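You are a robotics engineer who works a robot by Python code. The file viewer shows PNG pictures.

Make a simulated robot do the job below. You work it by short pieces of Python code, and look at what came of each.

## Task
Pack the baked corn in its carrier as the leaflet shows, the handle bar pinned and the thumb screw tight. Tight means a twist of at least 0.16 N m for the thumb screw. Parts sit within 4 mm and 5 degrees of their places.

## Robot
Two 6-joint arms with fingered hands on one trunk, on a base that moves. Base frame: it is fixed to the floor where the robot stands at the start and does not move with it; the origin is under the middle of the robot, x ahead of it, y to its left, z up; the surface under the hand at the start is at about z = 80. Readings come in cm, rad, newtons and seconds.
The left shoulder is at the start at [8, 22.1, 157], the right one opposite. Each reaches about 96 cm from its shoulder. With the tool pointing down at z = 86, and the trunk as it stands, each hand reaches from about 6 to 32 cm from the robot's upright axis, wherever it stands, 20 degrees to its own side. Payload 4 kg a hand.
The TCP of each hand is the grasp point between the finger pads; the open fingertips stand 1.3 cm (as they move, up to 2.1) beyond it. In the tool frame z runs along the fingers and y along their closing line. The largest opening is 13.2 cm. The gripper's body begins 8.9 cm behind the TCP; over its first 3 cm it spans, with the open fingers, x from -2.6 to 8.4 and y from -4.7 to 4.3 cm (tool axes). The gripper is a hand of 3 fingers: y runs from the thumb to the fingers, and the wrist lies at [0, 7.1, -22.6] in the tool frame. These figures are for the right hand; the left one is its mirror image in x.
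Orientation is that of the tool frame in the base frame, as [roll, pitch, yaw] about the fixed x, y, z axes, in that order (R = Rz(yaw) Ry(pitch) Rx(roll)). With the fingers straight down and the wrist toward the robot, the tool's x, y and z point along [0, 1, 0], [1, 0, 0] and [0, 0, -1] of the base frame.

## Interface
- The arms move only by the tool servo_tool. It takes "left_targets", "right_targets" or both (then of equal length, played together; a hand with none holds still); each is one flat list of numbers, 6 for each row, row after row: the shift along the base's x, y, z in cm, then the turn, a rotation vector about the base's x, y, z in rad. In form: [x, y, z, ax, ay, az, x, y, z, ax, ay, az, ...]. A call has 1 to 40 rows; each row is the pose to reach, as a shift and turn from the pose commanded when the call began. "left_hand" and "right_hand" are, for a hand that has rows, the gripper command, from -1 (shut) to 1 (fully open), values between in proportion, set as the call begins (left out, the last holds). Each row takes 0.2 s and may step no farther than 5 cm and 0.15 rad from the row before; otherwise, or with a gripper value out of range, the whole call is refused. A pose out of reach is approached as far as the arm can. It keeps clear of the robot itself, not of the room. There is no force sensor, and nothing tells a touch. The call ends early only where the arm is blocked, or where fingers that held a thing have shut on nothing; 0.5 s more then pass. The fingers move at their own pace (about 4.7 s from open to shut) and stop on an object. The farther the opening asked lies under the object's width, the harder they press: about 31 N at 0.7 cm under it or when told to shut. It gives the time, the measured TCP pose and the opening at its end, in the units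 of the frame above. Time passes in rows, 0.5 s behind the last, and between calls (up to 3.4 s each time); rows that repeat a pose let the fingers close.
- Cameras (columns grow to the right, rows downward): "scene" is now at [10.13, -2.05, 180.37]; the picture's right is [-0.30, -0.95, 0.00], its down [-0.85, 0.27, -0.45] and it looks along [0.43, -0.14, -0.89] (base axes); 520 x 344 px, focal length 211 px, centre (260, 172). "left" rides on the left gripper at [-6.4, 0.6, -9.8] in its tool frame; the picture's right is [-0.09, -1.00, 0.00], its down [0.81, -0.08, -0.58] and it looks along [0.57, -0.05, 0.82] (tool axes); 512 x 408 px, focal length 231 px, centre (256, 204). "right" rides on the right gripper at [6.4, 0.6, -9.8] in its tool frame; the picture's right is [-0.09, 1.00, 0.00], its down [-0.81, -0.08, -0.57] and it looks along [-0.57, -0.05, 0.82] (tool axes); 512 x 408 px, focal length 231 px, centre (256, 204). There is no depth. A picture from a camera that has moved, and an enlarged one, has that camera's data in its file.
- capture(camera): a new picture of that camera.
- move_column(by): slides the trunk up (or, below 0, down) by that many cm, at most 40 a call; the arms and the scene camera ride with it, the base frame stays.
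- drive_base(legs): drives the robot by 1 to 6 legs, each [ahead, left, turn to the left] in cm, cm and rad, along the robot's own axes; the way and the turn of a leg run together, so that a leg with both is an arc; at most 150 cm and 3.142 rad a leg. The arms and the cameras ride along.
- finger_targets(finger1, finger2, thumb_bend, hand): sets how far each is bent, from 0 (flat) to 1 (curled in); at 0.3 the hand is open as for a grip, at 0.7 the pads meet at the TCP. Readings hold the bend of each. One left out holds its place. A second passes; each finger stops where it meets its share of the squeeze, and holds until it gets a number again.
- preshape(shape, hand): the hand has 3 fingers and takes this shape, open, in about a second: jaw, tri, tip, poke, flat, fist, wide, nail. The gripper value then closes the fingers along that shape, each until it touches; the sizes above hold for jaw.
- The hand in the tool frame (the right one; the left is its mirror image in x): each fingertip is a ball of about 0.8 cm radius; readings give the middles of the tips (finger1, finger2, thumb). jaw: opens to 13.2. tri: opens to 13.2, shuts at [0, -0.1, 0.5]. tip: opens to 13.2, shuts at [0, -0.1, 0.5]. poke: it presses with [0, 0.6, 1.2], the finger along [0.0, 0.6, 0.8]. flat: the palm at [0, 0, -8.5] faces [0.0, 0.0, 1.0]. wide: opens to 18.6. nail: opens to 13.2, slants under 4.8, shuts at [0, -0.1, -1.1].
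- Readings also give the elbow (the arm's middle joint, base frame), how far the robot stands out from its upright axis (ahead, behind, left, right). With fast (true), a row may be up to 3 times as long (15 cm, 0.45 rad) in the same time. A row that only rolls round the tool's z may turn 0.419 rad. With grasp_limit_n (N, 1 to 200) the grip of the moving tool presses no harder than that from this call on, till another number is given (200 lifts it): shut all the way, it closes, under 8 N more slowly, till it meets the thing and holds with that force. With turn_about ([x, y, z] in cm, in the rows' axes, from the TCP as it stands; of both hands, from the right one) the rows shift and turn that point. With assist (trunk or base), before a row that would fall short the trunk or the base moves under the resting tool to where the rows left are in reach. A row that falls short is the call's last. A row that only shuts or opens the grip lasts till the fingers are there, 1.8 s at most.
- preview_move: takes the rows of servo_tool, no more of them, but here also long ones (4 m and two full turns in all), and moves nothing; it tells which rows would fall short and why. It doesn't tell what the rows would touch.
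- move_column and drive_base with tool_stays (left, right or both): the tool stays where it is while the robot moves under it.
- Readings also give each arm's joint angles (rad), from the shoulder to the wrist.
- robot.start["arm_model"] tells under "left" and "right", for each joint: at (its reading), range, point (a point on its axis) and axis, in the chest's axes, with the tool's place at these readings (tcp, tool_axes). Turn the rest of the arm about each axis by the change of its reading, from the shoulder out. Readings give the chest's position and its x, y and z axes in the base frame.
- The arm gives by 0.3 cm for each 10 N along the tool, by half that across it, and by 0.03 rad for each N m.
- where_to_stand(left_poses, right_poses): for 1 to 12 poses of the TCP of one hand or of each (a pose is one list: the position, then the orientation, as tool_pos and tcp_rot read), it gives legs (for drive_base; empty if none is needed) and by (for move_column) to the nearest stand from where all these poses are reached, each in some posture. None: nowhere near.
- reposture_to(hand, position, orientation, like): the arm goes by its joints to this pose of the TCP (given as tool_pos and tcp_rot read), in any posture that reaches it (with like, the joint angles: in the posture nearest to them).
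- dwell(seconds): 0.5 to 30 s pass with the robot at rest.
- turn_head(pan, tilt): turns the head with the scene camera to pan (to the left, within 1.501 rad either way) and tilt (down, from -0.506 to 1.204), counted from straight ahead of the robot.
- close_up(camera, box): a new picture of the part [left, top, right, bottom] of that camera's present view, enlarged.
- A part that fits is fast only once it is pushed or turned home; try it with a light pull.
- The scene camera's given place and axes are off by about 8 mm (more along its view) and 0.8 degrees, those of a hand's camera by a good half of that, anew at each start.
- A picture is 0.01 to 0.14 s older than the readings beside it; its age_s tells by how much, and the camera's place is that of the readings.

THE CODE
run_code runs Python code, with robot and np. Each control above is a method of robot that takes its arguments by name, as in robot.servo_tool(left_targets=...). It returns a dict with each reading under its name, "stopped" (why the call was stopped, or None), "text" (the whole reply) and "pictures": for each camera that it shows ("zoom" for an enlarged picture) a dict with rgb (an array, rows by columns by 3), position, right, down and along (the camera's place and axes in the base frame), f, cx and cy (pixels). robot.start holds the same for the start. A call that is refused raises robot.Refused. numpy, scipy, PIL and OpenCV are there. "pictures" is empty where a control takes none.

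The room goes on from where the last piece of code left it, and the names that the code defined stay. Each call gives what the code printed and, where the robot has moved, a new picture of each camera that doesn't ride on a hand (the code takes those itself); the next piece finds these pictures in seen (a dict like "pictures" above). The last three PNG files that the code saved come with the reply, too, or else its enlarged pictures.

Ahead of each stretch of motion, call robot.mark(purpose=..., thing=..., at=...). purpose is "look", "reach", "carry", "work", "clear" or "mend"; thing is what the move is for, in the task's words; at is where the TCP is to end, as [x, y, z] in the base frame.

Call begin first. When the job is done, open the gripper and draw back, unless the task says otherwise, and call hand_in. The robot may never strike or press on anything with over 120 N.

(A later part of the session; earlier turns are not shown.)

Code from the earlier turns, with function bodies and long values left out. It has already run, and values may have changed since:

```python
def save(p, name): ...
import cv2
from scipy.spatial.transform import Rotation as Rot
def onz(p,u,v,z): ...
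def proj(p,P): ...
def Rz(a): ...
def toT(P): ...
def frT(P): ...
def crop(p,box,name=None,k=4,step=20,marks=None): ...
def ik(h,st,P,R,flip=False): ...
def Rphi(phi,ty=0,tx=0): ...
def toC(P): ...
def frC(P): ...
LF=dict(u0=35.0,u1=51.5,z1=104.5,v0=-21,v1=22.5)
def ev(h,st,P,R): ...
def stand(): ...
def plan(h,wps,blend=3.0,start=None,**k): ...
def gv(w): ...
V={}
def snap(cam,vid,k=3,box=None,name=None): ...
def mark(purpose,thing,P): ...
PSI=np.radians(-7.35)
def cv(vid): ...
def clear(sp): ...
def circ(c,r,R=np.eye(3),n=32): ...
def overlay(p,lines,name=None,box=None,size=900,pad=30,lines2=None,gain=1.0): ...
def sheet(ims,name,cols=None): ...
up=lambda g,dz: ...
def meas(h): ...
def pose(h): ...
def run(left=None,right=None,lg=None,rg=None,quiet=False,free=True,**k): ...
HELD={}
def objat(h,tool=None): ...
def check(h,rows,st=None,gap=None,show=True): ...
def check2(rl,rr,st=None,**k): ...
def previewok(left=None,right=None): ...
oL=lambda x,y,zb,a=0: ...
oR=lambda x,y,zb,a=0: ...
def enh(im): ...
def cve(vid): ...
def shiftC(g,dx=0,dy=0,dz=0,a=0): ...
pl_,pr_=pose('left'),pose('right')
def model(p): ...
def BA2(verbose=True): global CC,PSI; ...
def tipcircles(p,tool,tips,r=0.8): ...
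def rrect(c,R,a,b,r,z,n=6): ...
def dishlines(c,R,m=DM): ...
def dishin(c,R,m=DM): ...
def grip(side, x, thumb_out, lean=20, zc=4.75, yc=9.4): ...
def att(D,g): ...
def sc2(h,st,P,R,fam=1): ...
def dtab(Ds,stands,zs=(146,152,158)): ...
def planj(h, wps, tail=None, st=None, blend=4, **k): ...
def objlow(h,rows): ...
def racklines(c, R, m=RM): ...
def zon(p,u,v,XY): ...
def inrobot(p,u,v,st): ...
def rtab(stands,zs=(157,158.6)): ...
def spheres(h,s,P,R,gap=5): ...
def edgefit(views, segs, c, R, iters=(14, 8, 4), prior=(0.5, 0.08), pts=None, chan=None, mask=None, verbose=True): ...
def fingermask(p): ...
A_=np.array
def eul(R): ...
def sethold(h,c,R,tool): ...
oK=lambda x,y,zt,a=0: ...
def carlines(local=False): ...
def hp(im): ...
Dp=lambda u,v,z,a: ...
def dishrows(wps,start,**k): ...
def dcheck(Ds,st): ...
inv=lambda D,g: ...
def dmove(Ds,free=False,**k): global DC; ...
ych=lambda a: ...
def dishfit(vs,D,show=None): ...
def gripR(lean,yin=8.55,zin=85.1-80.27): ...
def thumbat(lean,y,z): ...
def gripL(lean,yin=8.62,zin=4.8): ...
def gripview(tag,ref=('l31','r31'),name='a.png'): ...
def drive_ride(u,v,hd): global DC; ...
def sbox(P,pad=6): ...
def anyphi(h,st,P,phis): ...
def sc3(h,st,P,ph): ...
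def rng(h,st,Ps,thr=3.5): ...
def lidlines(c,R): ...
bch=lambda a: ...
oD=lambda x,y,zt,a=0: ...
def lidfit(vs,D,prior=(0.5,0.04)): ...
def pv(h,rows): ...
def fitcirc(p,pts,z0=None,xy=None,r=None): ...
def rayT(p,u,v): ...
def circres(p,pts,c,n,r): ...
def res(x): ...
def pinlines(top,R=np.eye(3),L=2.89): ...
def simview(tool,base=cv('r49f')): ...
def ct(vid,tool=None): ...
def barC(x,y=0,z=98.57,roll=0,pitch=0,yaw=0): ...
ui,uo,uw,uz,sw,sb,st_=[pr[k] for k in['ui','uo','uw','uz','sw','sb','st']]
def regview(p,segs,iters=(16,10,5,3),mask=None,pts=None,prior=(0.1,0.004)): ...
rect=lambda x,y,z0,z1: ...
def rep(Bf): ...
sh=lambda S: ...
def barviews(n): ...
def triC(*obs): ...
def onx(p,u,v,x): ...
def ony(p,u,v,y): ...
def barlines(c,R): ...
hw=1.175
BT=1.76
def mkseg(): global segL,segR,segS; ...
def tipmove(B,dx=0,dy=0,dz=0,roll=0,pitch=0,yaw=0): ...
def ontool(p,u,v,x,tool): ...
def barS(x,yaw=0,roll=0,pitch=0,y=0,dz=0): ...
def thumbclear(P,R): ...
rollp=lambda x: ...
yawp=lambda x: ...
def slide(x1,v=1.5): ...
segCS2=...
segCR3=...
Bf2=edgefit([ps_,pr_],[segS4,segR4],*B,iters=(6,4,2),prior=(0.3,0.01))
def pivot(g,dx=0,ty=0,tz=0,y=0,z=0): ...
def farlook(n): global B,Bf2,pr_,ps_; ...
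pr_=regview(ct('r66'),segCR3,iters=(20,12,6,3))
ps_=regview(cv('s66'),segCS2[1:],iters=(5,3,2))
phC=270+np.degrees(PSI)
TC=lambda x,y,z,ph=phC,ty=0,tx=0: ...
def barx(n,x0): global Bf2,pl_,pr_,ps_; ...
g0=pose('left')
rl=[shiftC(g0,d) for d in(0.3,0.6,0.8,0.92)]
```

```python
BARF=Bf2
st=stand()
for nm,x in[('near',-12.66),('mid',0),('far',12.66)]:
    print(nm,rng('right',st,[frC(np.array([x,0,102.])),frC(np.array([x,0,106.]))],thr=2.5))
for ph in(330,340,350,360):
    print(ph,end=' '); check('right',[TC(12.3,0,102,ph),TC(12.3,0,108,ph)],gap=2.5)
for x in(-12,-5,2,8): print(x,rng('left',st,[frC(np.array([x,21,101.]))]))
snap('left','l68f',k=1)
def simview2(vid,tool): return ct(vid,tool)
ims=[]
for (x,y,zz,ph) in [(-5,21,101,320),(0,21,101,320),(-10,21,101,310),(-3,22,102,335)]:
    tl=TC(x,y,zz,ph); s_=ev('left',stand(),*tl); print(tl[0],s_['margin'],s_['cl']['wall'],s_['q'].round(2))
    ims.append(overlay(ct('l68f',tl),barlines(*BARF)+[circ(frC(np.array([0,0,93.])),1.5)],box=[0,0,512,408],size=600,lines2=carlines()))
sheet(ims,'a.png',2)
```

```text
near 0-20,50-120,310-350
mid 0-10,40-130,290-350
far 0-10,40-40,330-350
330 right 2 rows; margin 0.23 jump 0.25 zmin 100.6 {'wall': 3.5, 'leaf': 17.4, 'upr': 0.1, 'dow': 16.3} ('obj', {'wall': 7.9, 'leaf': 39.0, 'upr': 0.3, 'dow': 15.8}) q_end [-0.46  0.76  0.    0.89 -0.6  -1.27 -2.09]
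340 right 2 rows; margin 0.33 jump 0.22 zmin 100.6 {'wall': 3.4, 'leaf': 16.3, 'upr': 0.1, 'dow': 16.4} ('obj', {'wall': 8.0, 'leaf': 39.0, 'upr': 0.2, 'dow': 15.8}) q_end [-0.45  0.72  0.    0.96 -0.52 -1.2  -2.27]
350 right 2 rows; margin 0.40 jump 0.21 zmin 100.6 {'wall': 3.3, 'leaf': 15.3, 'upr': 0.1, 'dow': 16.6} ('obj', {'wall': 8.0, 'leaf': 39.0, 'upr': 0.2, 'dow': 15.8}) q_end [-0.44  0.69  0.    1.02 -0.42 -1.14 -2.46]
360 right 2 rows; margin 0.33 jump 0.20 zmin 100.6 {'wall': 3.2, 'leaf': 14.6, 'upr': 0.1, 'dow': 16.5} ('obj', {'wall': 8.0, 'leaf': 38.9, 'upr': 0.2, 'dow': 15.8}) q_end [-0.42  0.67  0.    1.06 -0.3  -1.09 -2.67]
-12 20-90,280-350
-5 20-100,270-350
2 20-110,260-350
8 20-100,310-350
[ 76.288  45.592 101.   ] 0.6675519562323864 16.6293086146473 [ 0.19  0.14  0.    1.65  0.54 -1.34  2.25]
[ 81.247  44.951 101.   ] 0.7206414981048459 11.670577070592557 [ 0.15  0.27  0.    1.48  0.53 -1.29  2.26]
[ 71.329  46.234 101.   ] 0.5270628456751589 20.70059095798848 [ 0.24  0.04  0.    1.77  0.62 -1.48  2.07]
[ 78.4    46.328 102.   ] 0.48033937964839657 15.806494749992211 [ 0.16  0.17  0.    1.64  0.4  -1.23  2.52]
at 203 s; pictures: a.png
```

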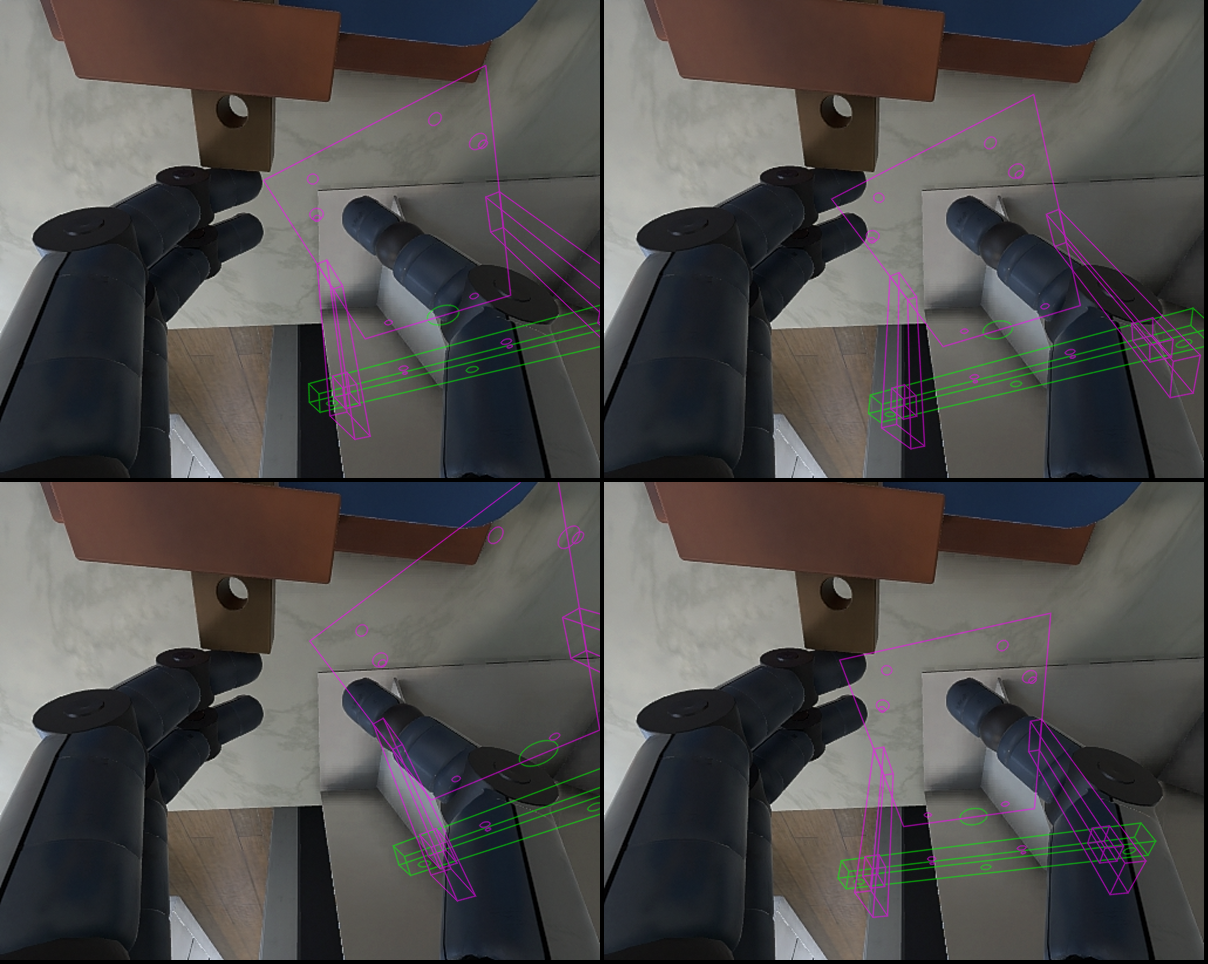

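```python
for ty in(-12,12):
    PARK=TC(-2,23,101,345,ty); s_=ev('left',stand(),*PARK); print(ty,s_['margin'],s_['cl']['wall'],s_['q'].round(2),toC(s_['W']))
PARK=TC(-2,23,101,345,12)
if toC(ev('left',stand(),*PARK)['W'])[1]<24: PARK=TC(-2,23,101,345,-12)
overlay(ct('l68f',PARK),barlines(*BARF)+[circ(frC(np.array([0,0,93.])),1.5)],'a.png',box=[0,0,512,408],size=600,lines2=carlines())
rl=plan('left',[TC(-18.6,-1,99.5),TC(-16.5,13,103,285),PARK],blend=4)
ZB=98.52; PL=6.62
def pinAt(x,y,h,ph,tilt=None):
    # tool pose with the pin upright, its tip h above the bar's top
    t,Ro,_=HELD['right']; R=Rphi(ph); ax=R@Ro[:,2]; Q=Rot.from_rotvec(np.cross(ax,[0,0,1.])).as_matrix(); R=Q@R
    return (frC(np.array([x,y,ZB+h+PL]))-R@t,R)
HN=toC(BARF[0]+BARF[1]@[-12.66,0,0]); print(HN)
rr=plan('right',[pinAt(-13.5,-6,3.5,343),pinAt(HN[0]-.15,HN[1],3.0,350),pinAt(HN[0],HN[1],0.6,350)],blend=2.5,v=3)
rr=[pose('right')]*4+rr
check2(rl,rr); previewok(left=rl,right=rr)
for x in rr: print(toC(objat('right',x)[0]).round(2)-[0,0,PL])
```

```text
-12 0.2631270208206975 15.066582381403094 [ 0.06  0.14  0.    1.64  0.06 -1.06  2.74] [ -9.635  19.291 123.067]
12 0.33903159701189267 14.044163781024139 [ 0.25  0.24  0.    1.51  0.5  -1.22  2.66] [ -8.389  28.589 123.067]
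[-12.645  -0.055  98.523]
left 16 rows; margin 0.30 jump 0.11 zmin 97.2 {'wall': 14.0, 'leaf': 6.9, 'upr': 3.1, 'dow': 10.8}  q_end [ 0.25  0.24  0.    1.51  0.5  -1.22  2.66]
right 14 rows; margin 0.40 jump 0.07 zmin 102.1 {'wall': 27.2, 'leaf': 4.2, 'upr': 3.6, 'dow': 15.2} ('obj', {'wall': 32.7, 'leaf': 8.6, 'upr': 0.8, 'dow': 12.0}) q_end [-0.73  0.16  0.    1.77 -0.49 -1.5  -2.31]
arm-arm 8.4
['every row is in reach']
[-16.92 -18.2   96.99]
[-16.92 -18.2   96.99]
[-16.92 -18.2   96.99]
[-16.92 -18.2   96.99]
[-16.61 -17.08  97.45]
[-16.06 -15.12  98.26]
[-15.34 -12.55  99.32]
[-14.61  -9.95 100.39]
[-13.88  -7.35 101.46]
[-13.33  -4.59 101.89]
[-13.04  -2.15 101.7 ]
[-12.81  -0.39 101.16]
[-12.69  -0.06  99.89]
[-12.65  -0.05  99.12]
at 203 s; pictures: scene, a.png
```

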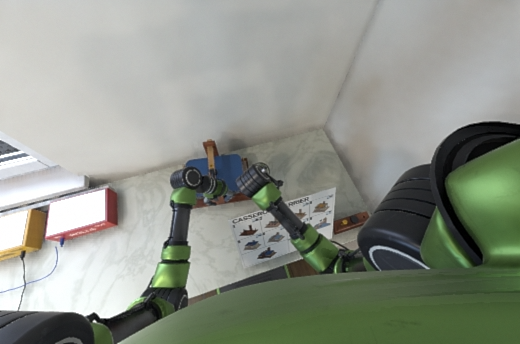

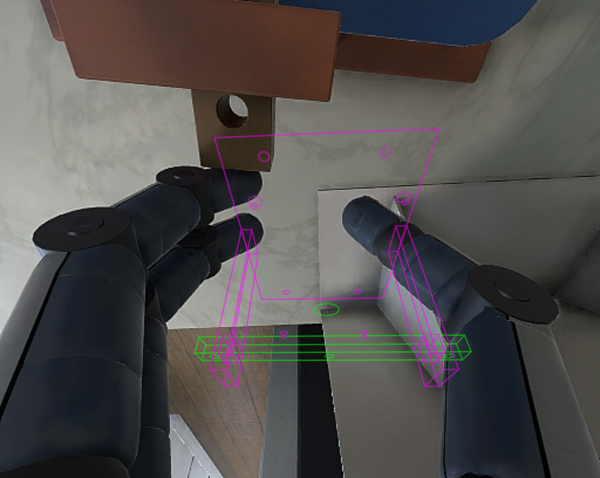

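```python
check2(rl,rr,gap=7.5)
mark('carry','pin',pinAt(HN[0],HN[1],-2.8,350)[0])
r=run(left=rl,right=rr,lg=gv(7.5))
def pinviews(n):
    snap('right','r%d'%n,k=6,box=[170,80,340,220]); snap('left','l%d'%n,k=6,box=[140,230,430,408]); snap('scene','s%d'%n,k=6,box=[170,125,260,230])
pinviews(69)
Pn=objat('right',pose('right'))
overlay(ct('r69'),pinlines(*Pn),'a.png',size=1020,box=[0,0,1020,840],lines2=carlines()+barlines(*BARF));
overlay(ct('l69'),pinlines(*Pn),'b.png',size=1500,box=[0,0,1740,1068],lines2=carlines()+barlines(*BARF));
```

```text
left 16 rows; margin 0.30 jump 0.11 zmin 97.2 {'wall': 13.3, 'leaf': 6.9, 'upr': 3.1, 'dow': 10.7}  q_end [ 0.25  0.24  0.    1.51  0.5  -1.22  2.66]
right 14 rows; margin 0.40 jump 0.07 zmin 102.1 {'wall': 26.4, 'leaf': 2.5, 'upr': 4.1, 'dow': 14.1} ('obj', {'wall': 32.7, 'leaf': 8.6, 'upr': 0.8, 'dow': 12.0}) q_end [-0.73  0.16  0.    1.77 -0.49 -1.5  -2.31]
arm-arm 7.5
t 207.0 stopped None stand [ 20.11  20.17  -0.   156.54]
  left [ 79.38  47.14 100.96] [344.92  12.03  -0.03] err [-0.14 -0.06 -0.04] [-0.02  0.04 -0.08] open 7.41 q [ 0.24  0.23  0.    1.51  0.5  -1.21  2.66]
  right [ 66.35  25.56 105.72] [349.74  -0.29  -3.01] err [-0.02  0.06  0.16] [ 0.25  0.14 -0.26] open 0.5 q [-0.73  0.15  0.    1.78 -0.49 -1.5  -2.31]
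at 207 s; pictures: scene, a.png, b.png
```

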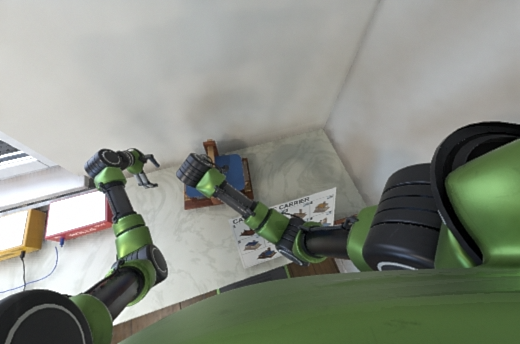

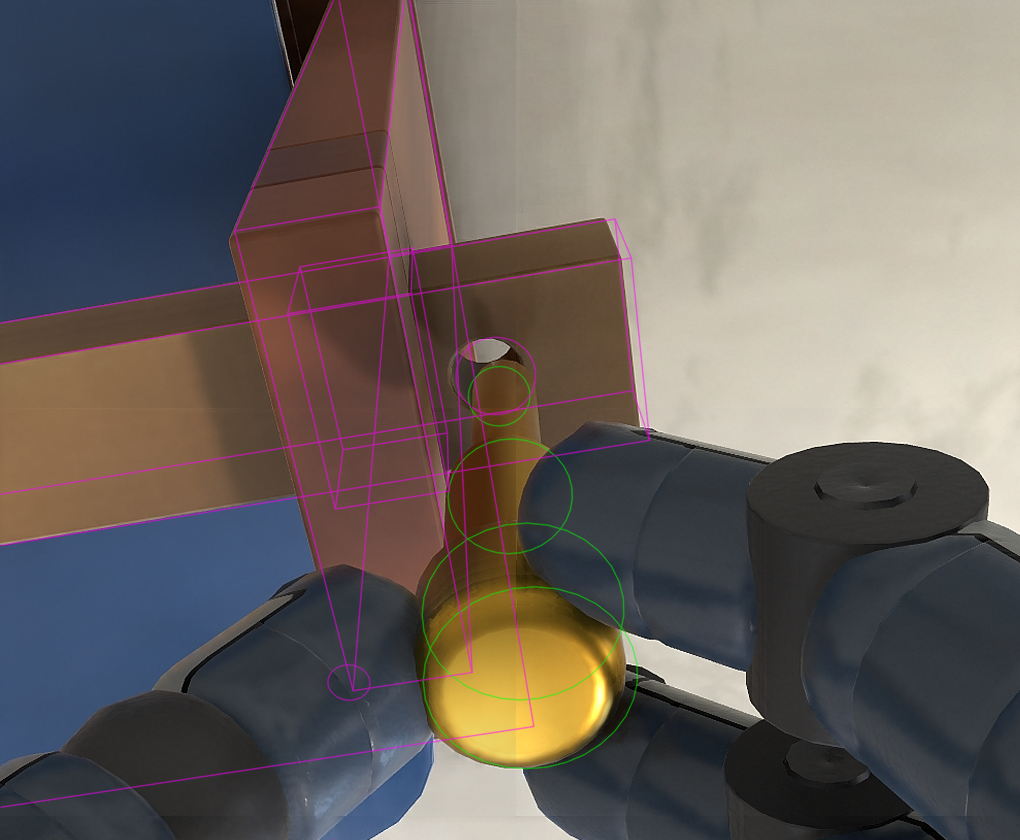

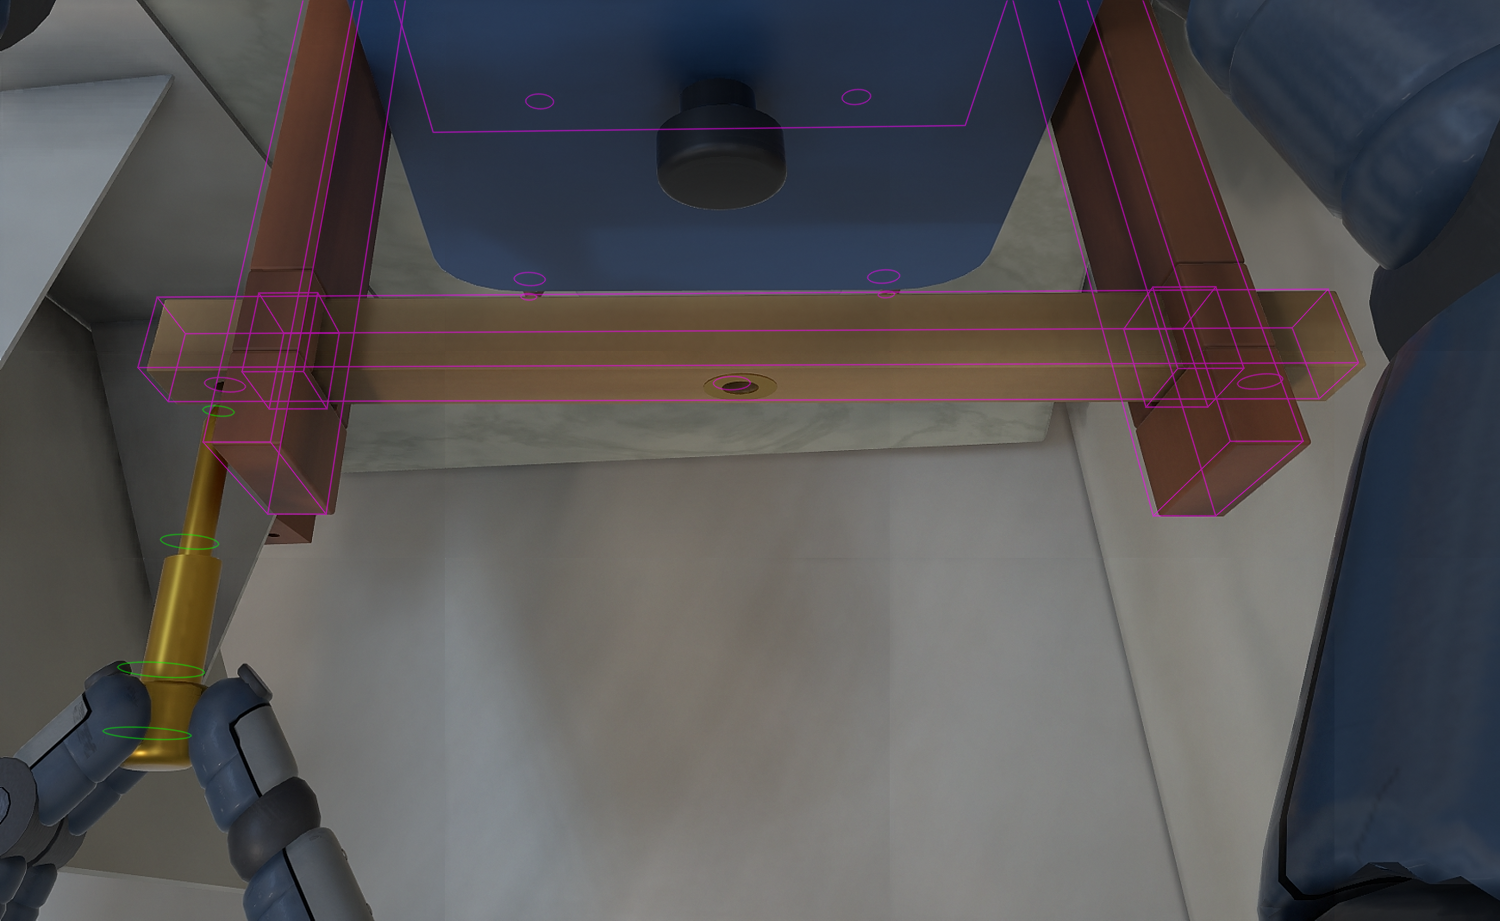

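```python
segCL=[A_([[-uo,uw,92],[-uo,uw,uz],[-uo,-uw,uz],[-ui,-uw,uz],[-ui,-uw,99]]),A_([[-ui,-uw,96],[-ui,-uw,92]]),A_([[uo,uw,92],[uo,uw,uz],[uo,-uw,uz],[ui,-uw,uz],[ui,-uw,99]]),A_([[ui,-uw,96],[ui,-uw,92]]),A_([[-9,-hw,ZB],[9,-hw,ZB]]),A_([[-9,hw,sb],[9,hw,sb]])]
pl_=regview(ct('l69'),segCL,iters=(12,6,3),prior=(0.2,0.004))
segCN=[A_([[-ui,-uw,92],[-ui,-uw,uz],[-ui,1.5,uz]]),A_([[-ui,-uw,uz],[-uo,-uw,uz]]),A_([[-uo,uw,84],[-uo,uw,92]]),A_([[-9.5,hw-.05,ZB],[-7,hw-.05,ZB]]),A_([[-9.3,-hw-.05,sb],[-7,-hw-.05,sb]]),A_([[-12.5,-hw-.05,sb],[-14.3,-hw-.05,sb]])]
pr_=regview(ct('r69'),segCN,iters=(14,8,4,3),prior=(0.3,0.002))
overlay(pl_,barlines(*BARF),'a.png',size=1000,box=[100,300,450,920],lines2=carlines(),gain=1.5);
q=dict(pl_); q['rgb']=np.clip(255*(q['rgb']/255.)**0.6,0,255); crop(q,[120,420,320,910],'b.png',k=3,step=20)
q=dict(pr_); q['rgb']=np.clip(255*(q['rgb']/255.)**0.6,0,255); crop(q,[390,310,660,790],'c.png',k=3,step=20);
```

```text
edgefit n [187] median res 0.60 d [ 0.16 -0.08  0.06] [-0.16  0.05  0.08]
edgefit n [49] median res 0.38 d [ 0.08 -0.03 -0.07] [-0.22  0.04 -0.29]
at 207 s; pictures: a.png, b.png, c.png
```

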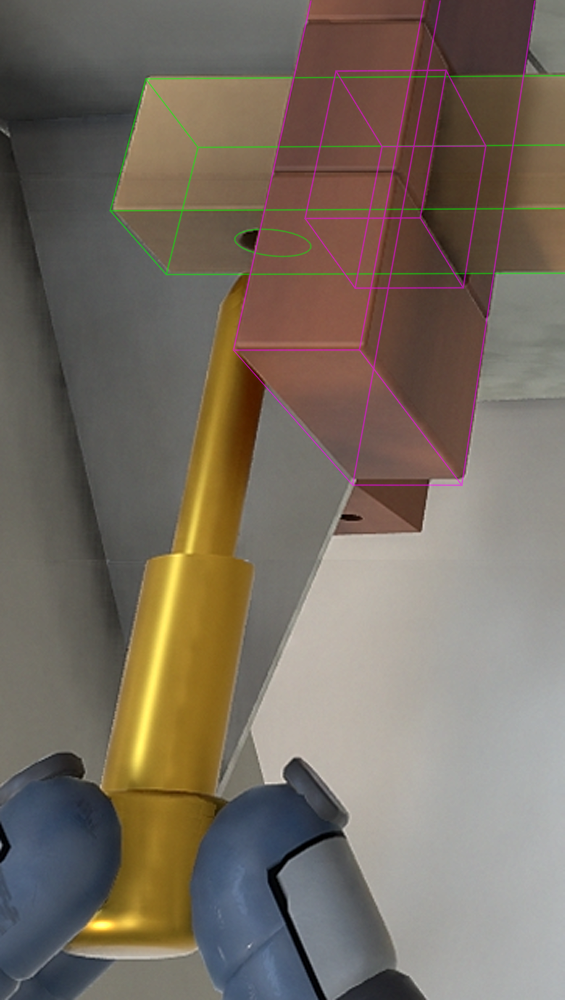

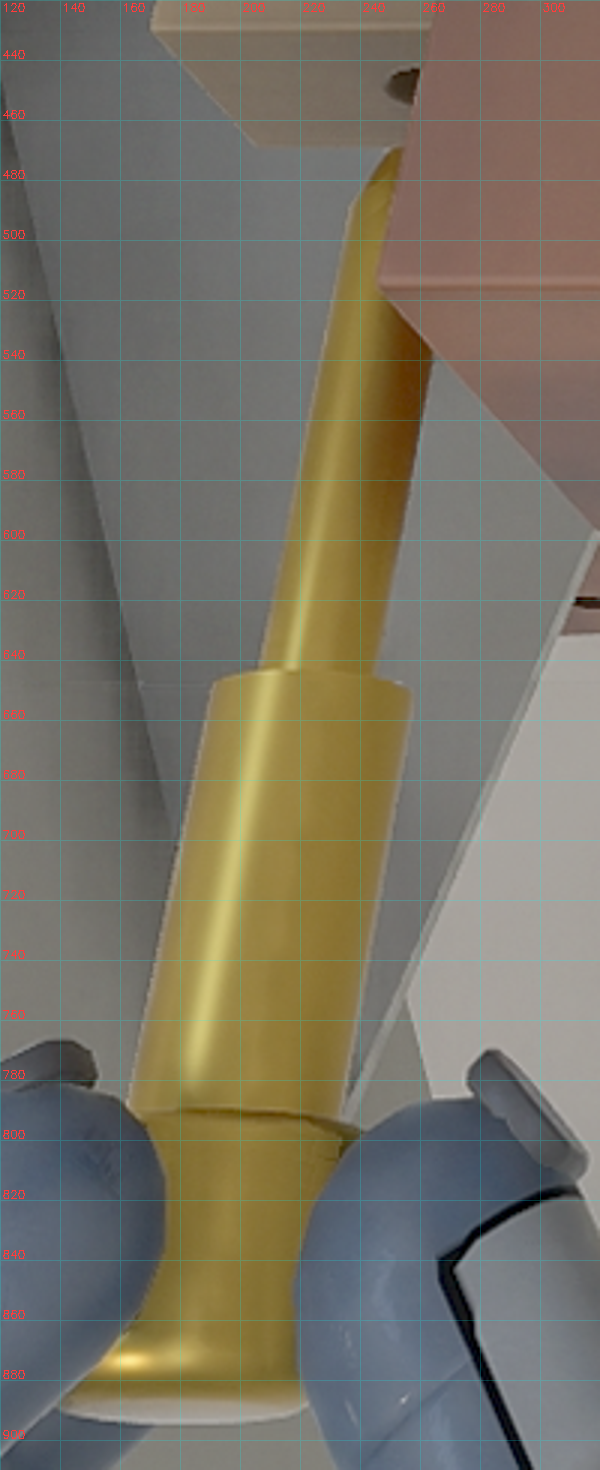

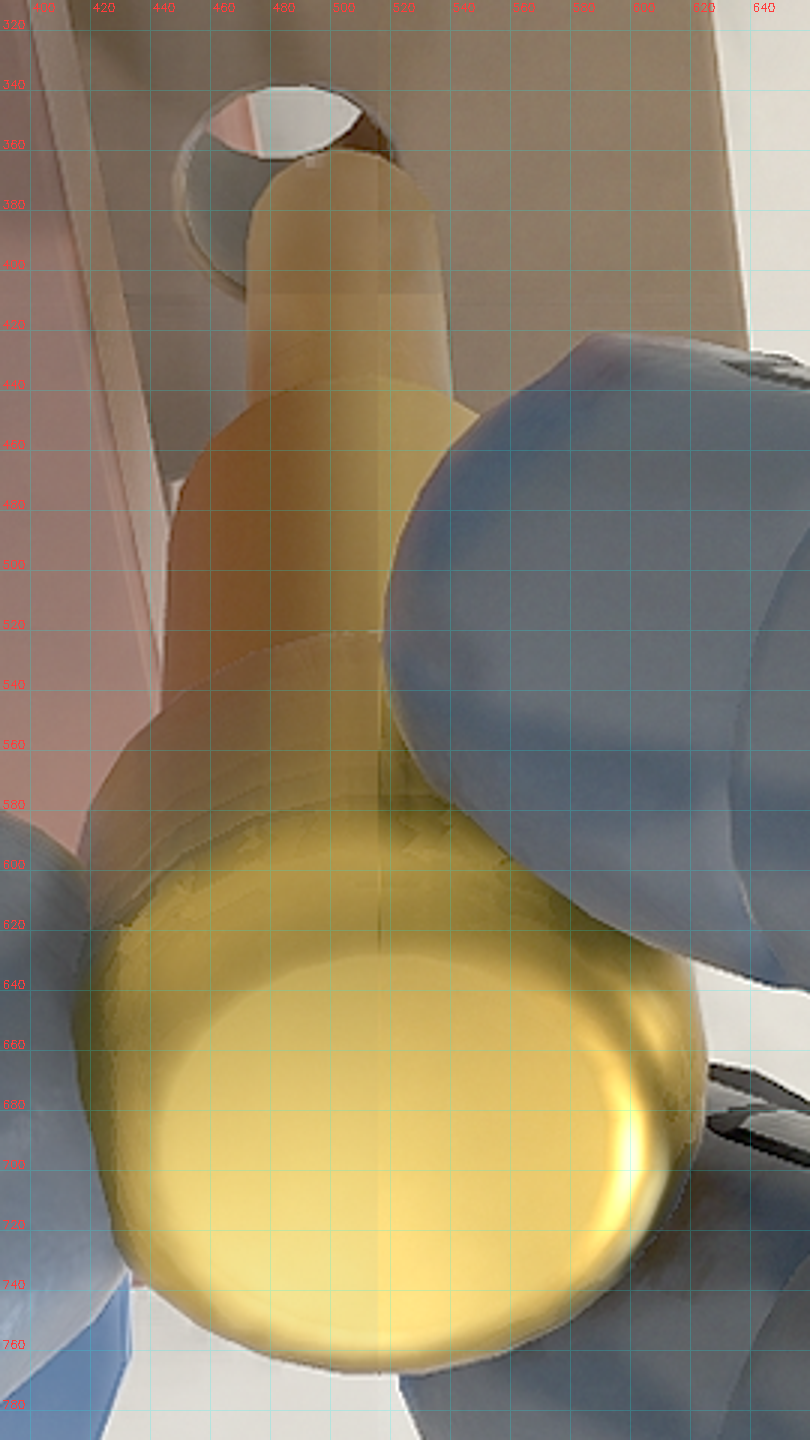

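```python
T1=triC((pr_,503,388.5),(pl_,253.5,491)); T2=triC((pr_,508.5,493),(pl_,224,649)); T3=triC((pr_,516,610),(pl_,197,796)); T4=triC((pr_,518,693),(pl_,181,890))
print(T1,T2,T3,T4,sep='\n')
print('hole',toC(toT(onz(pr_,487,376,ZB))))
print('thumb nail bottom',ony(pl_,284,769,-0.1),'finger nail bottom',ony(pl_,140,767,1.1), 'tip',ony(pl_,255,468,-0.05))
print(toC(pose('right')[0]),toC(meas('right')[0]))
```

```text
(array([-12.821,  -0.198,  99.306]), array([0.025, 0.025]))
(array([-12.737,  -0.227, 102.286]), array([0.012, 0.012]))
(array([-12.67 ,  -0.246, 104.719]), array([0.009, 0.009]))
(array([-12.614,  -0.294, 106.123]), array([0.015, 0.015]))
hole [-12.613  -0.1    98.52 ]
thumb nail bottom [-11.061  -0.1   104.307] finger nail bottom [-13.343   1.1   104.486] tip [-12.872  -0.05   98.885]
[-12.27   -0.178 105.603] [-12.29   -0.138 105.72 ]
at 207 s; pictures: none, as the robot has not moved
```

```python
def aim(h,tipC,topC,holeC,frac=1.0):
    ax=Rz(PSI)@(np.array(topC)-tipC); ax/=np.linalg.norm(ax); Q=Rot.from_rotvec(frac*np.cross(ax,[0,0,1.])).as_matrix()
    t=frC(np.array(tipC)); P,R=pose(h); d=frC(np.array([holeC[0],holeC[1],tipC[2]]))
    return (d+Q@(P-t),Q@R)
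g=aim('right',T1[0],T4[0],(-12.63,-0.09))
rr=[up(g,-d) for d in(0.0,0.25,0.7,1.4,2.2,2.9,3.35,3.55)]
mark('carry','pin',rr[-1][0])
r=run(right=rr,free=False)
pinviews(70)
pl_=regview(ct('l70'),segCL,iters=(12,6,3),prior=(0.2,0.004))
PN=(frC(np.array([-12.63,-.08,ZB+3.8])),np.eye(3))
overlay(pl_,pinlines(*PN),'a.png',size=1000,box=[100,200,450,820],gain=1.5);
save(V['r70'],'b.png')
```

```text
t 208.9 stopped None stand [ 20.09  20.17  -0.   156.54]
  right [ 66.34  25.67 102.17] [350.02   0.52  -1.18] err [-0.05 -0.05  0.1 ] [0.1  0.06 0.1 ] open 0.49 q [-0.75  0.13  0.    1.7  -0.54 -1.4  -2.25]
edgefit n [183] median res 0.51 d [ 0.2  -0.03  0.05] [-0.26  0.06  0.11]
at 209 s; pictures: scene, a.png, b.png
```

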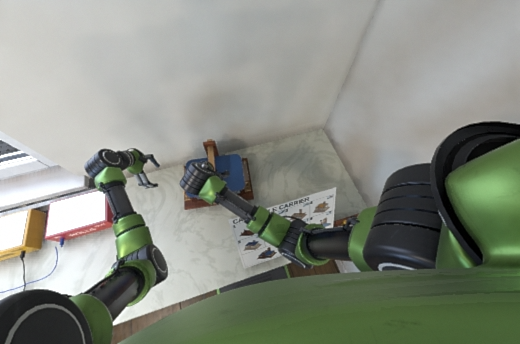

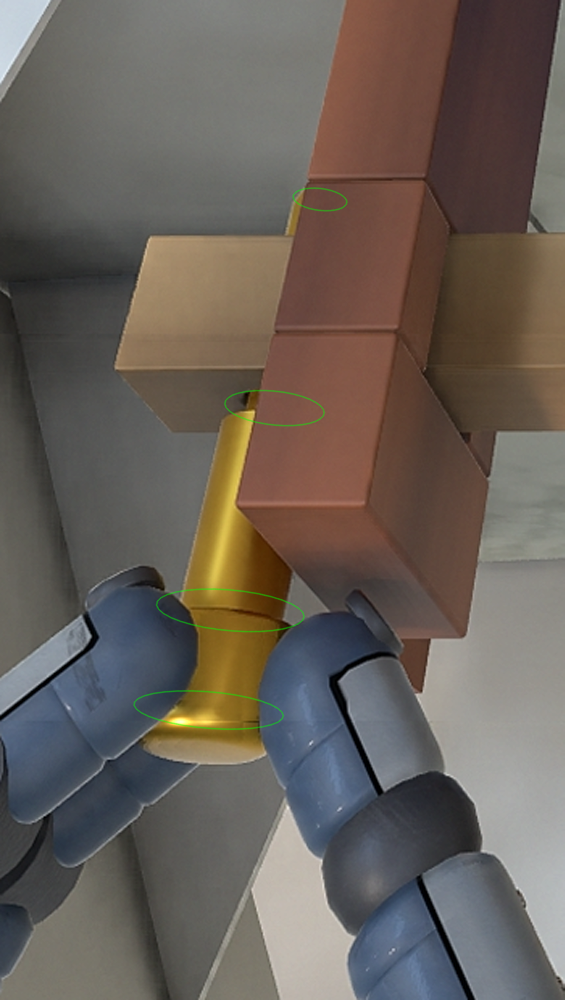

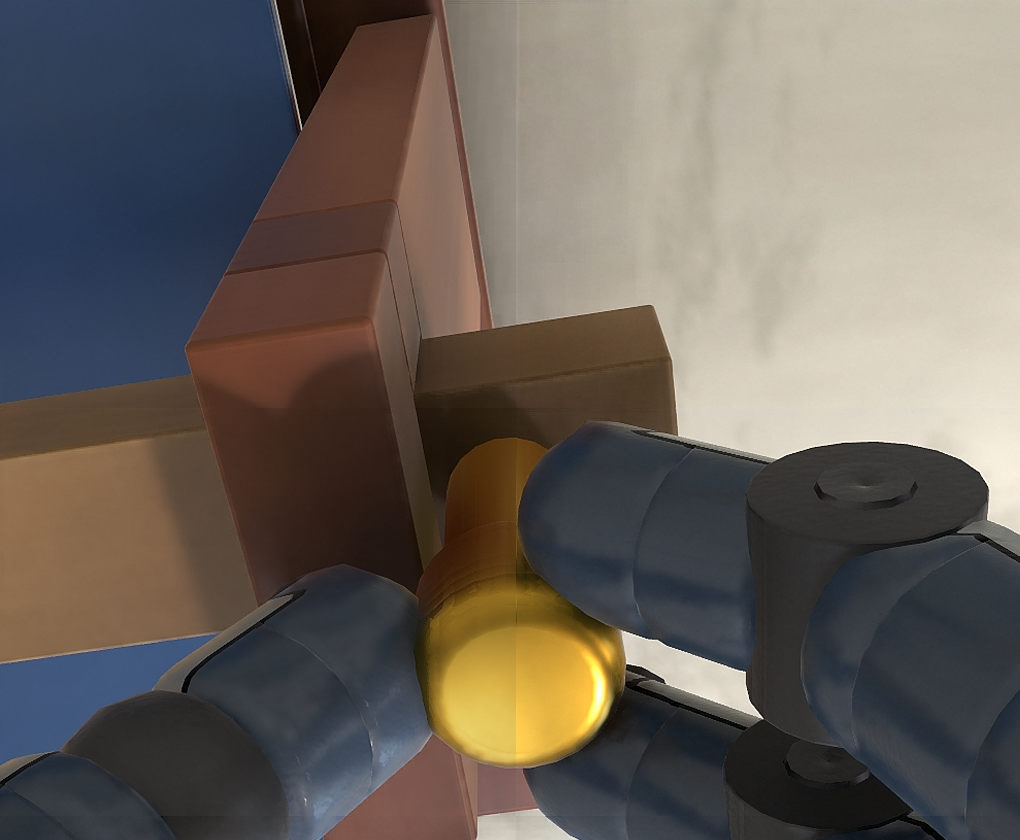

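```python
g=pose('right')
mark('clear','pin',up(g,3)[0])
r=run(right=[g],rg=gv(2.8),free=False)
HP=HELD.pop('right')
pinviews(71)
pl_=regview(ct('l71'),segCL,iters=(12,6,3),prior=(0.2,0.004))
def pinlines(seat,R=np.eye(3)):
    seat=np.array(seat,float); f=lambda z:seat+R@np.array([0,0,z])
    return [circ(f(3.85),.65,R),circ(f(3.62),.9,R),circ(f(2.45),.9,R),circ(f(0),.65,R),circ(f(-2.98),.385,R)]
PN=frC(np.array([-12.63,-.08,ZB]))
overlay(pl_,pinlines(PN),'a.png',size=1000,box=[100,200,450,820],gain=1.5);
save(V['r71'],'b.png')
```

```text
t 210.0 stopped None stand [ 20.08  20.17  -0.   156.54]
  right [ 66.32  25.66 102.18] [350.02   0.52  -1.18] err [-0.06 -0.05  0.11] [0.1  0.06 0.1 ] open 2.64 q [-0.75  0.13  0.    1.7  -0.54 -1.4  -2.25]
edgefit n [186] median res 0.55 d [ 0.21 -0.03  0.05] [-0.23  0.08  0.07]
at 210 s; pictures: scene, a.png, b.png
```

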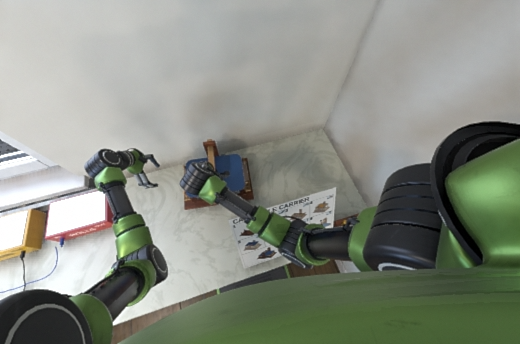

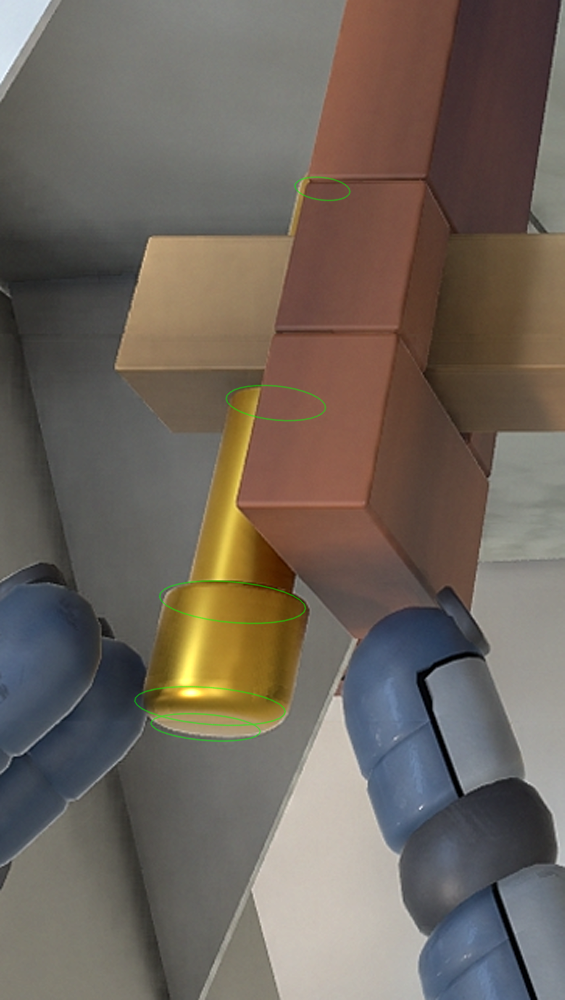

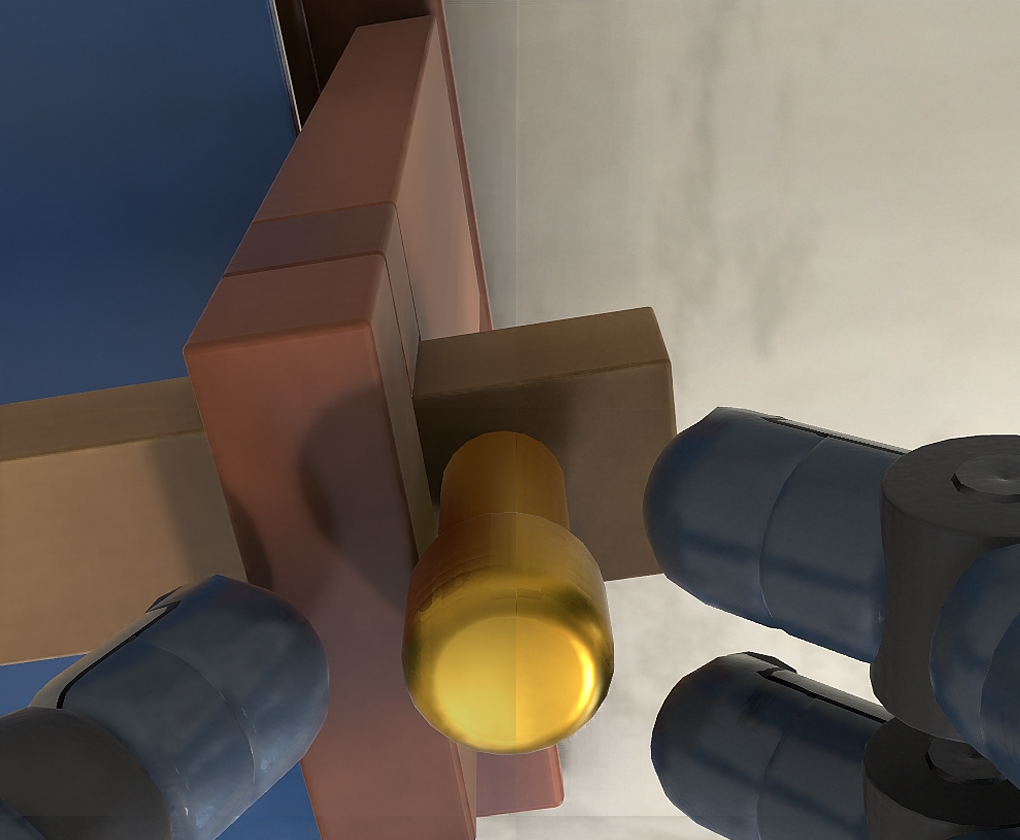

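```python
tl=V['r46']['tool']; p=ct('r46')
for nm,xx,pts_ in[('finger pip',2.3,[(1258,617),(1369,630),(1148,610)]),('finger dip',2.1,[(1038,484),(1102,490),(975,485)]),('thumb',1.0,[(262,767),(161,815),(363,735)])]:
    print(nm,[ontool(p,u,v,xx,tl).round(2) for u,v in pts_])
Lc=np.array([50.8,-19.8,106.8]); ims=[]
for vid in V:
    p=cv(vid); W=frT(Lc)
    if (W-p['position'])@p['along']<3: continue
    u,v=proj(p,W); H,Wd=p['rgb'].shape[:2]
    if 20<u<Wd-20 and 20<v<H-20:
        im=overlay(p,[A_([[35.3,-19.8,80.3],Lc])]+pinlines([39.85,-24.9,86.37]),size=500); cv2.putText(im,vid,(10,30),0,0.8,(255,0,0),2); ims.append(im)
print(len(ims)); sheet(ims[:12],'a.png',4)
```

```text
finger pip [array([ 2.3 ,  4.64, -5.03]), array([ 2.3 ,  5.34, -5.31]), array([ 2.3 ,  3.83, -4.82])]
finger dip [array([ 2.1 ,  3.86, -1.8 ]), array([ 2.1 ,  4.52, -2.11]), array([ 2.1 ,  3.12, -1.66])]
thumb [array([ 1.  , -5.09, -4.62]), array([ 1. , -5.8, -5.2]), array([ 1.  , -4.15, -4.24])]
9
at 210 s; pictures: a.png
```

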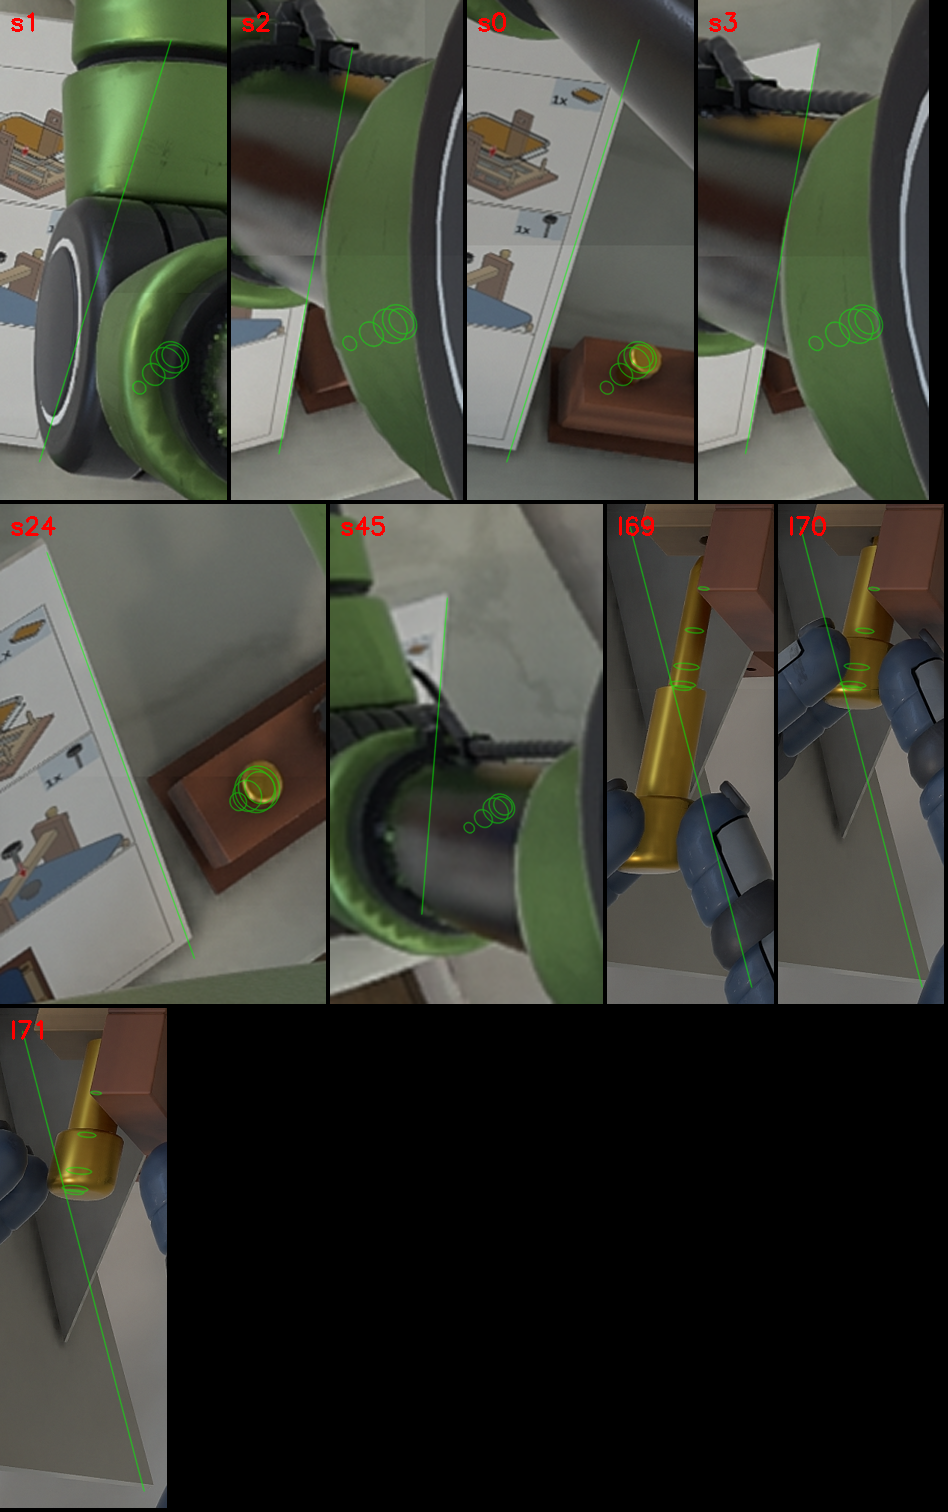

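```python
LF.update(v0=-20.1,u1=50.9,u0=35.0)
def fingersph(P,R,gap):
    o=[]; y=gap/2+0.8
    for x in(1.25,-1.25):
        K=np.array([[x,y,0.4],[x,y+1.35-0.1*(gap-3.3),-1.8],[x,3.7+0.3*gap,-5],[x,3.2,-9.5]])
        for a,b,r in[(0,1,.95),(1,2,1.2),(2,3,1.25)]: o+=[(*(P+R@k),r) for k in np.linspace(K[a],K[b],4)]
    K=np.array([[0,-y,0.3],[0,-(4.35+0.25*gap),-4.6],[0,-3.5,-10]])
    for a,b,r in[(0,1,1.05),(1,2,1.25)]: o+=[(*(P+R@k),r) for k in np.linspace(K[a],K[b],6)]
    return np.array(o)
P1=np.array([39.88,-25.0,90.2])
for ph in(180,185,190,195,200,210):
    R=Rphi(ph); g=(np.array([P1[0],P1[1],89.95])-R@np.array([-0.08,0.38,0]),R); print(ph,end=' '); check('right',[up(g,d) for d in(0,2,4,5)],gap=2.6)
R=Rphi(192); gP1=(np.array([P1[0],P1[1],89.95])-R@np.array([-0.08,0.38,0]),R)
g=pose('right')
rr=planj('right',[up(g,3.2),((66,-10,107),Rphi(292,0,-5)),((58,-31,106),Rphi(250,0,-10)),((42,-30,98),Rphi(203)),up(gP1,5.5)],tail=[up(gP1,3.5)],blend=3)
check('right',rr,gap=2.7); previewok(right=rr)
for P,R in rr: print(P.round(1), ik('right',stand(),P,R)['q'].round(2), round(clear(np.r_[ev('right',stand(),P,R)['sp'],fingersph(P,R,2.7)])['leaf'],1))
```

```text
180 right 4 rows; margin -0.03 jump 0.07 zmin 88.6 {'wall': 16.2, 'leaf': 2.3, 'upr': 42.1, 'dow': 40.4}  q_end [ 0.9  -0.24  0.    1.87 -0.6  -2.04 -1.07]
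185 right 4 rows; margin 0.02 jump 0.07 zmin 88.6 {'wall': 16.8, 'leaf': 2.0, 'upr': 42.3, 'dow': 40.8}  q_end [ 0.89 -0.25  0.    1.88 -0.62 -1.99 -1.13]
190 right 4 rows; margin 0.06 jump 0.07 zmin 88.6 {'wall': 17.3, 'leaf': 1.6, 'upr': 42.5, 'dow': 41.2}  q_end [ 0.88 -0.26  0.    1.9  -0.64 -1.94 -1.2 ]
195 right 4 rows; margin 0.11 jump 0.07 zmin 88.6 {'wall': 17.6, 'leaf': 1.3, 'upr': 42.7, 'dow': 41.1}  q_end [ 0.87 -0.28  0.    1.91 -0.66 -1.9  -1.26]
200 right 4 rows; margin 0.16 jump 0.07 zmin 88.6 {'wall': 17.5, 'leaf': 1.0, 'upr': 42.8, 'dow': 41.0}  q_end [ 0.86 -0.29  0.    1.92 -0.68 -1.84 -1.33]
210 right 4 rows; margin 0.27 jump 0.07 zmin 88.6 {'wall': 17.5, 'leaf': 0.7, 'upr': 42.9, 'dow': 40.6}  q_end [ 0.85 -0.32  0.    1.94 -0.69 -1.74 -1.45]
right 28 rows; margin 0.08 jump 0.11 zmin 92.1 {'wall': 8.9, 'leaf': 1.9, 'upr': 1.4, 'dow': 14.4}  q_end [ 0.88 -0.26  0.    1.85 -0.64 -1.89 -1.2 ]
['every row is in reach']
[ 66.4  25.7 103.3] [-0.74  0.14  0.    1.72 -0.53 -1.44 -2.27] 10.1
[ 66.8  24.8 105.2] [-0.72  0.15  0.    1.77 -0.53 -1.49 -2.29] 10.3
[ 67.9  21.9 105.4] [-0.66  0.13  0.    1.8  -0.53 -1.51 -2.29] 10.1
[ 69.   18.1 105.5] [-0.57  0.12  0.    1.82 -0.53 -1.53 -2.28] 9.8
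[ 69.8  14.3 105.7] [-0.49  0.1   0.    1.85 -0.53 -1.55 -2.27] 9.7
[ 70.2  10.4 105.9] [-0.4   0.08  0.    1.87 -0.53 -1.57 -2.26] 9.6
[ 70.2   6.5 106. ] [-0.31  0.07  0.    1.9  -0.54 -1.59 -2.25] 9.7
[ 69.9   2.5 106.2] [-0.22  0.05  0.    1.93 -0.54 -1.61 -2.24] 9.8
[ 69.2  -1.3 106.4] [-0.13  0.03  0.    1.96 -0.54 -1.63 -2.23] 10.0
[ 68.1  -5.1 106.7] [-0.04  0.01  0.    1.99 -0.54 -1.65 -2.22] 10.4
[ 66.6  -8.7 106.9] [ 0.06 -0.    0.    2.02 -0.54 -1.68 -2.21] 10.8
[ 65.7 -12.5 106.9] [ 0.17  0.    0.    2.01 -0.53 -1.69 -2.19] 10.8
[ 65.  -16.4 106.6] [ 0.27  0.02  0.    1.98 -0.53 -1.7  -2.17] 10.3
[ 63.9 -20.1 106.5] [ 0.38  0.04  0.    1.96 -0.52 -1.72 -2.14] 9.5
[ 62.4 -23.7 106.3] [ 0.49  0.06  0.    1.93 -0.51 -1.73 -2.12] 9.2
[ 60.5 -27.2 106.1] [ 0.59  0.08  0.    1.91 -0.5  -1.74 -2.1 ] 8.5
[ 58.3 -30.4 105.9] [ 0.69  0.09  0.    1.89 -0.5  -1.75 -2.08] 8.7
[ 56.  -31.1 104.7] [ 0.73  0.06  0.    1.88 -0.53 -1.77 -1.99] 8.0
[ 53.6 -31.1 103.3] [ 0.76  0.02  0.    1.88 -0.56 -1.79 -1.9 ] 7.0
[ 51.1 -31.  102. ] [ 0.79 -0.02  0.    1.88 -0.59 -1.81 -1.8 ] 6.3
[ 48.6 -30.9 100.7] [ 0.82 -0.06  0.    1.89 -0.62 -1.82 -1.71] 6.1
[ 46.  -30.6  99.5] [ 0.85 -0.1   0.    1.89 -0.66 -1.84 -1.61] 6.0
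[ 43.5 -30.3  98.5] [ 0.88 -0.13  0.    1.89 -0.69 -1.86 -1.52] 6.1
[ 41.6 -29.   97.5] [ 0.89 -0.18  0.    1.89 -0.7  -1.88 -1.43] 5.4
[ 40.6 -27.   96.4] [ 0.88 -0.22  0.    1.9  -0.68 -1.91 -1.33] 3.8
[ 39.8 -25.5  95.4] [ 0.88 -0.25  0.    1.9  -0.66 -1.92 -1.26] 2.7
[ 39.5 -25.1  94.2] [ 0.88 -0.26  0.    1.88 -0.65 -1.91 -1.21] 2.1
[ 39.5 -25.   93.4] [ 0.88 -0.26  0.    1.85 -0.64 -1.89 -1.2 ] 1.9
at 210 s; pictures: scene
```

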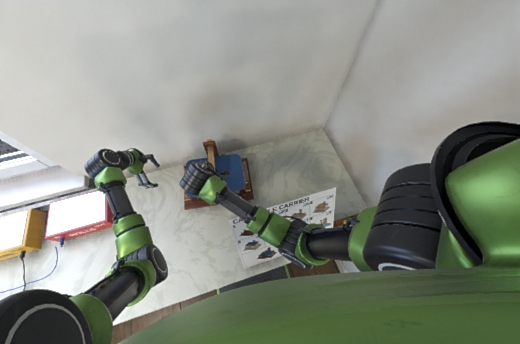

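```python
mark('reach','pin',gP1[0])
r=run(right=rr)
p=snap('right','r72',k=3)
leafR=[A_([[35.0,-20.1,80.0],[50.9,-20.1,106.9]])]
overlay(ct('r72'),pinlines([P1[0],P1[1],86.37]),'a.png',size=1200,box=[0,0,1536,1224],lines2=leafR)
p=snap('right','r72z',k=6,box=[215,115,295,195]); crop(p,[0,0,480,480],'b.png',k=2,step=20);
```

```text
t 216.6 stopped None stand [ 20.08  20.08  -0.   156.66]
  right [ 39.48 -25.12  93.44] [192.33  -0.17   0.15] err [-0.01 -0.12 -0.01] [-0.2   0.11  0.33] open 2.66 q [ 0.87 -0.27  0.    1.85 -0.64 -1.88 -1.2 ]
at 217 s; pictures: scene, a.png, b.png
```

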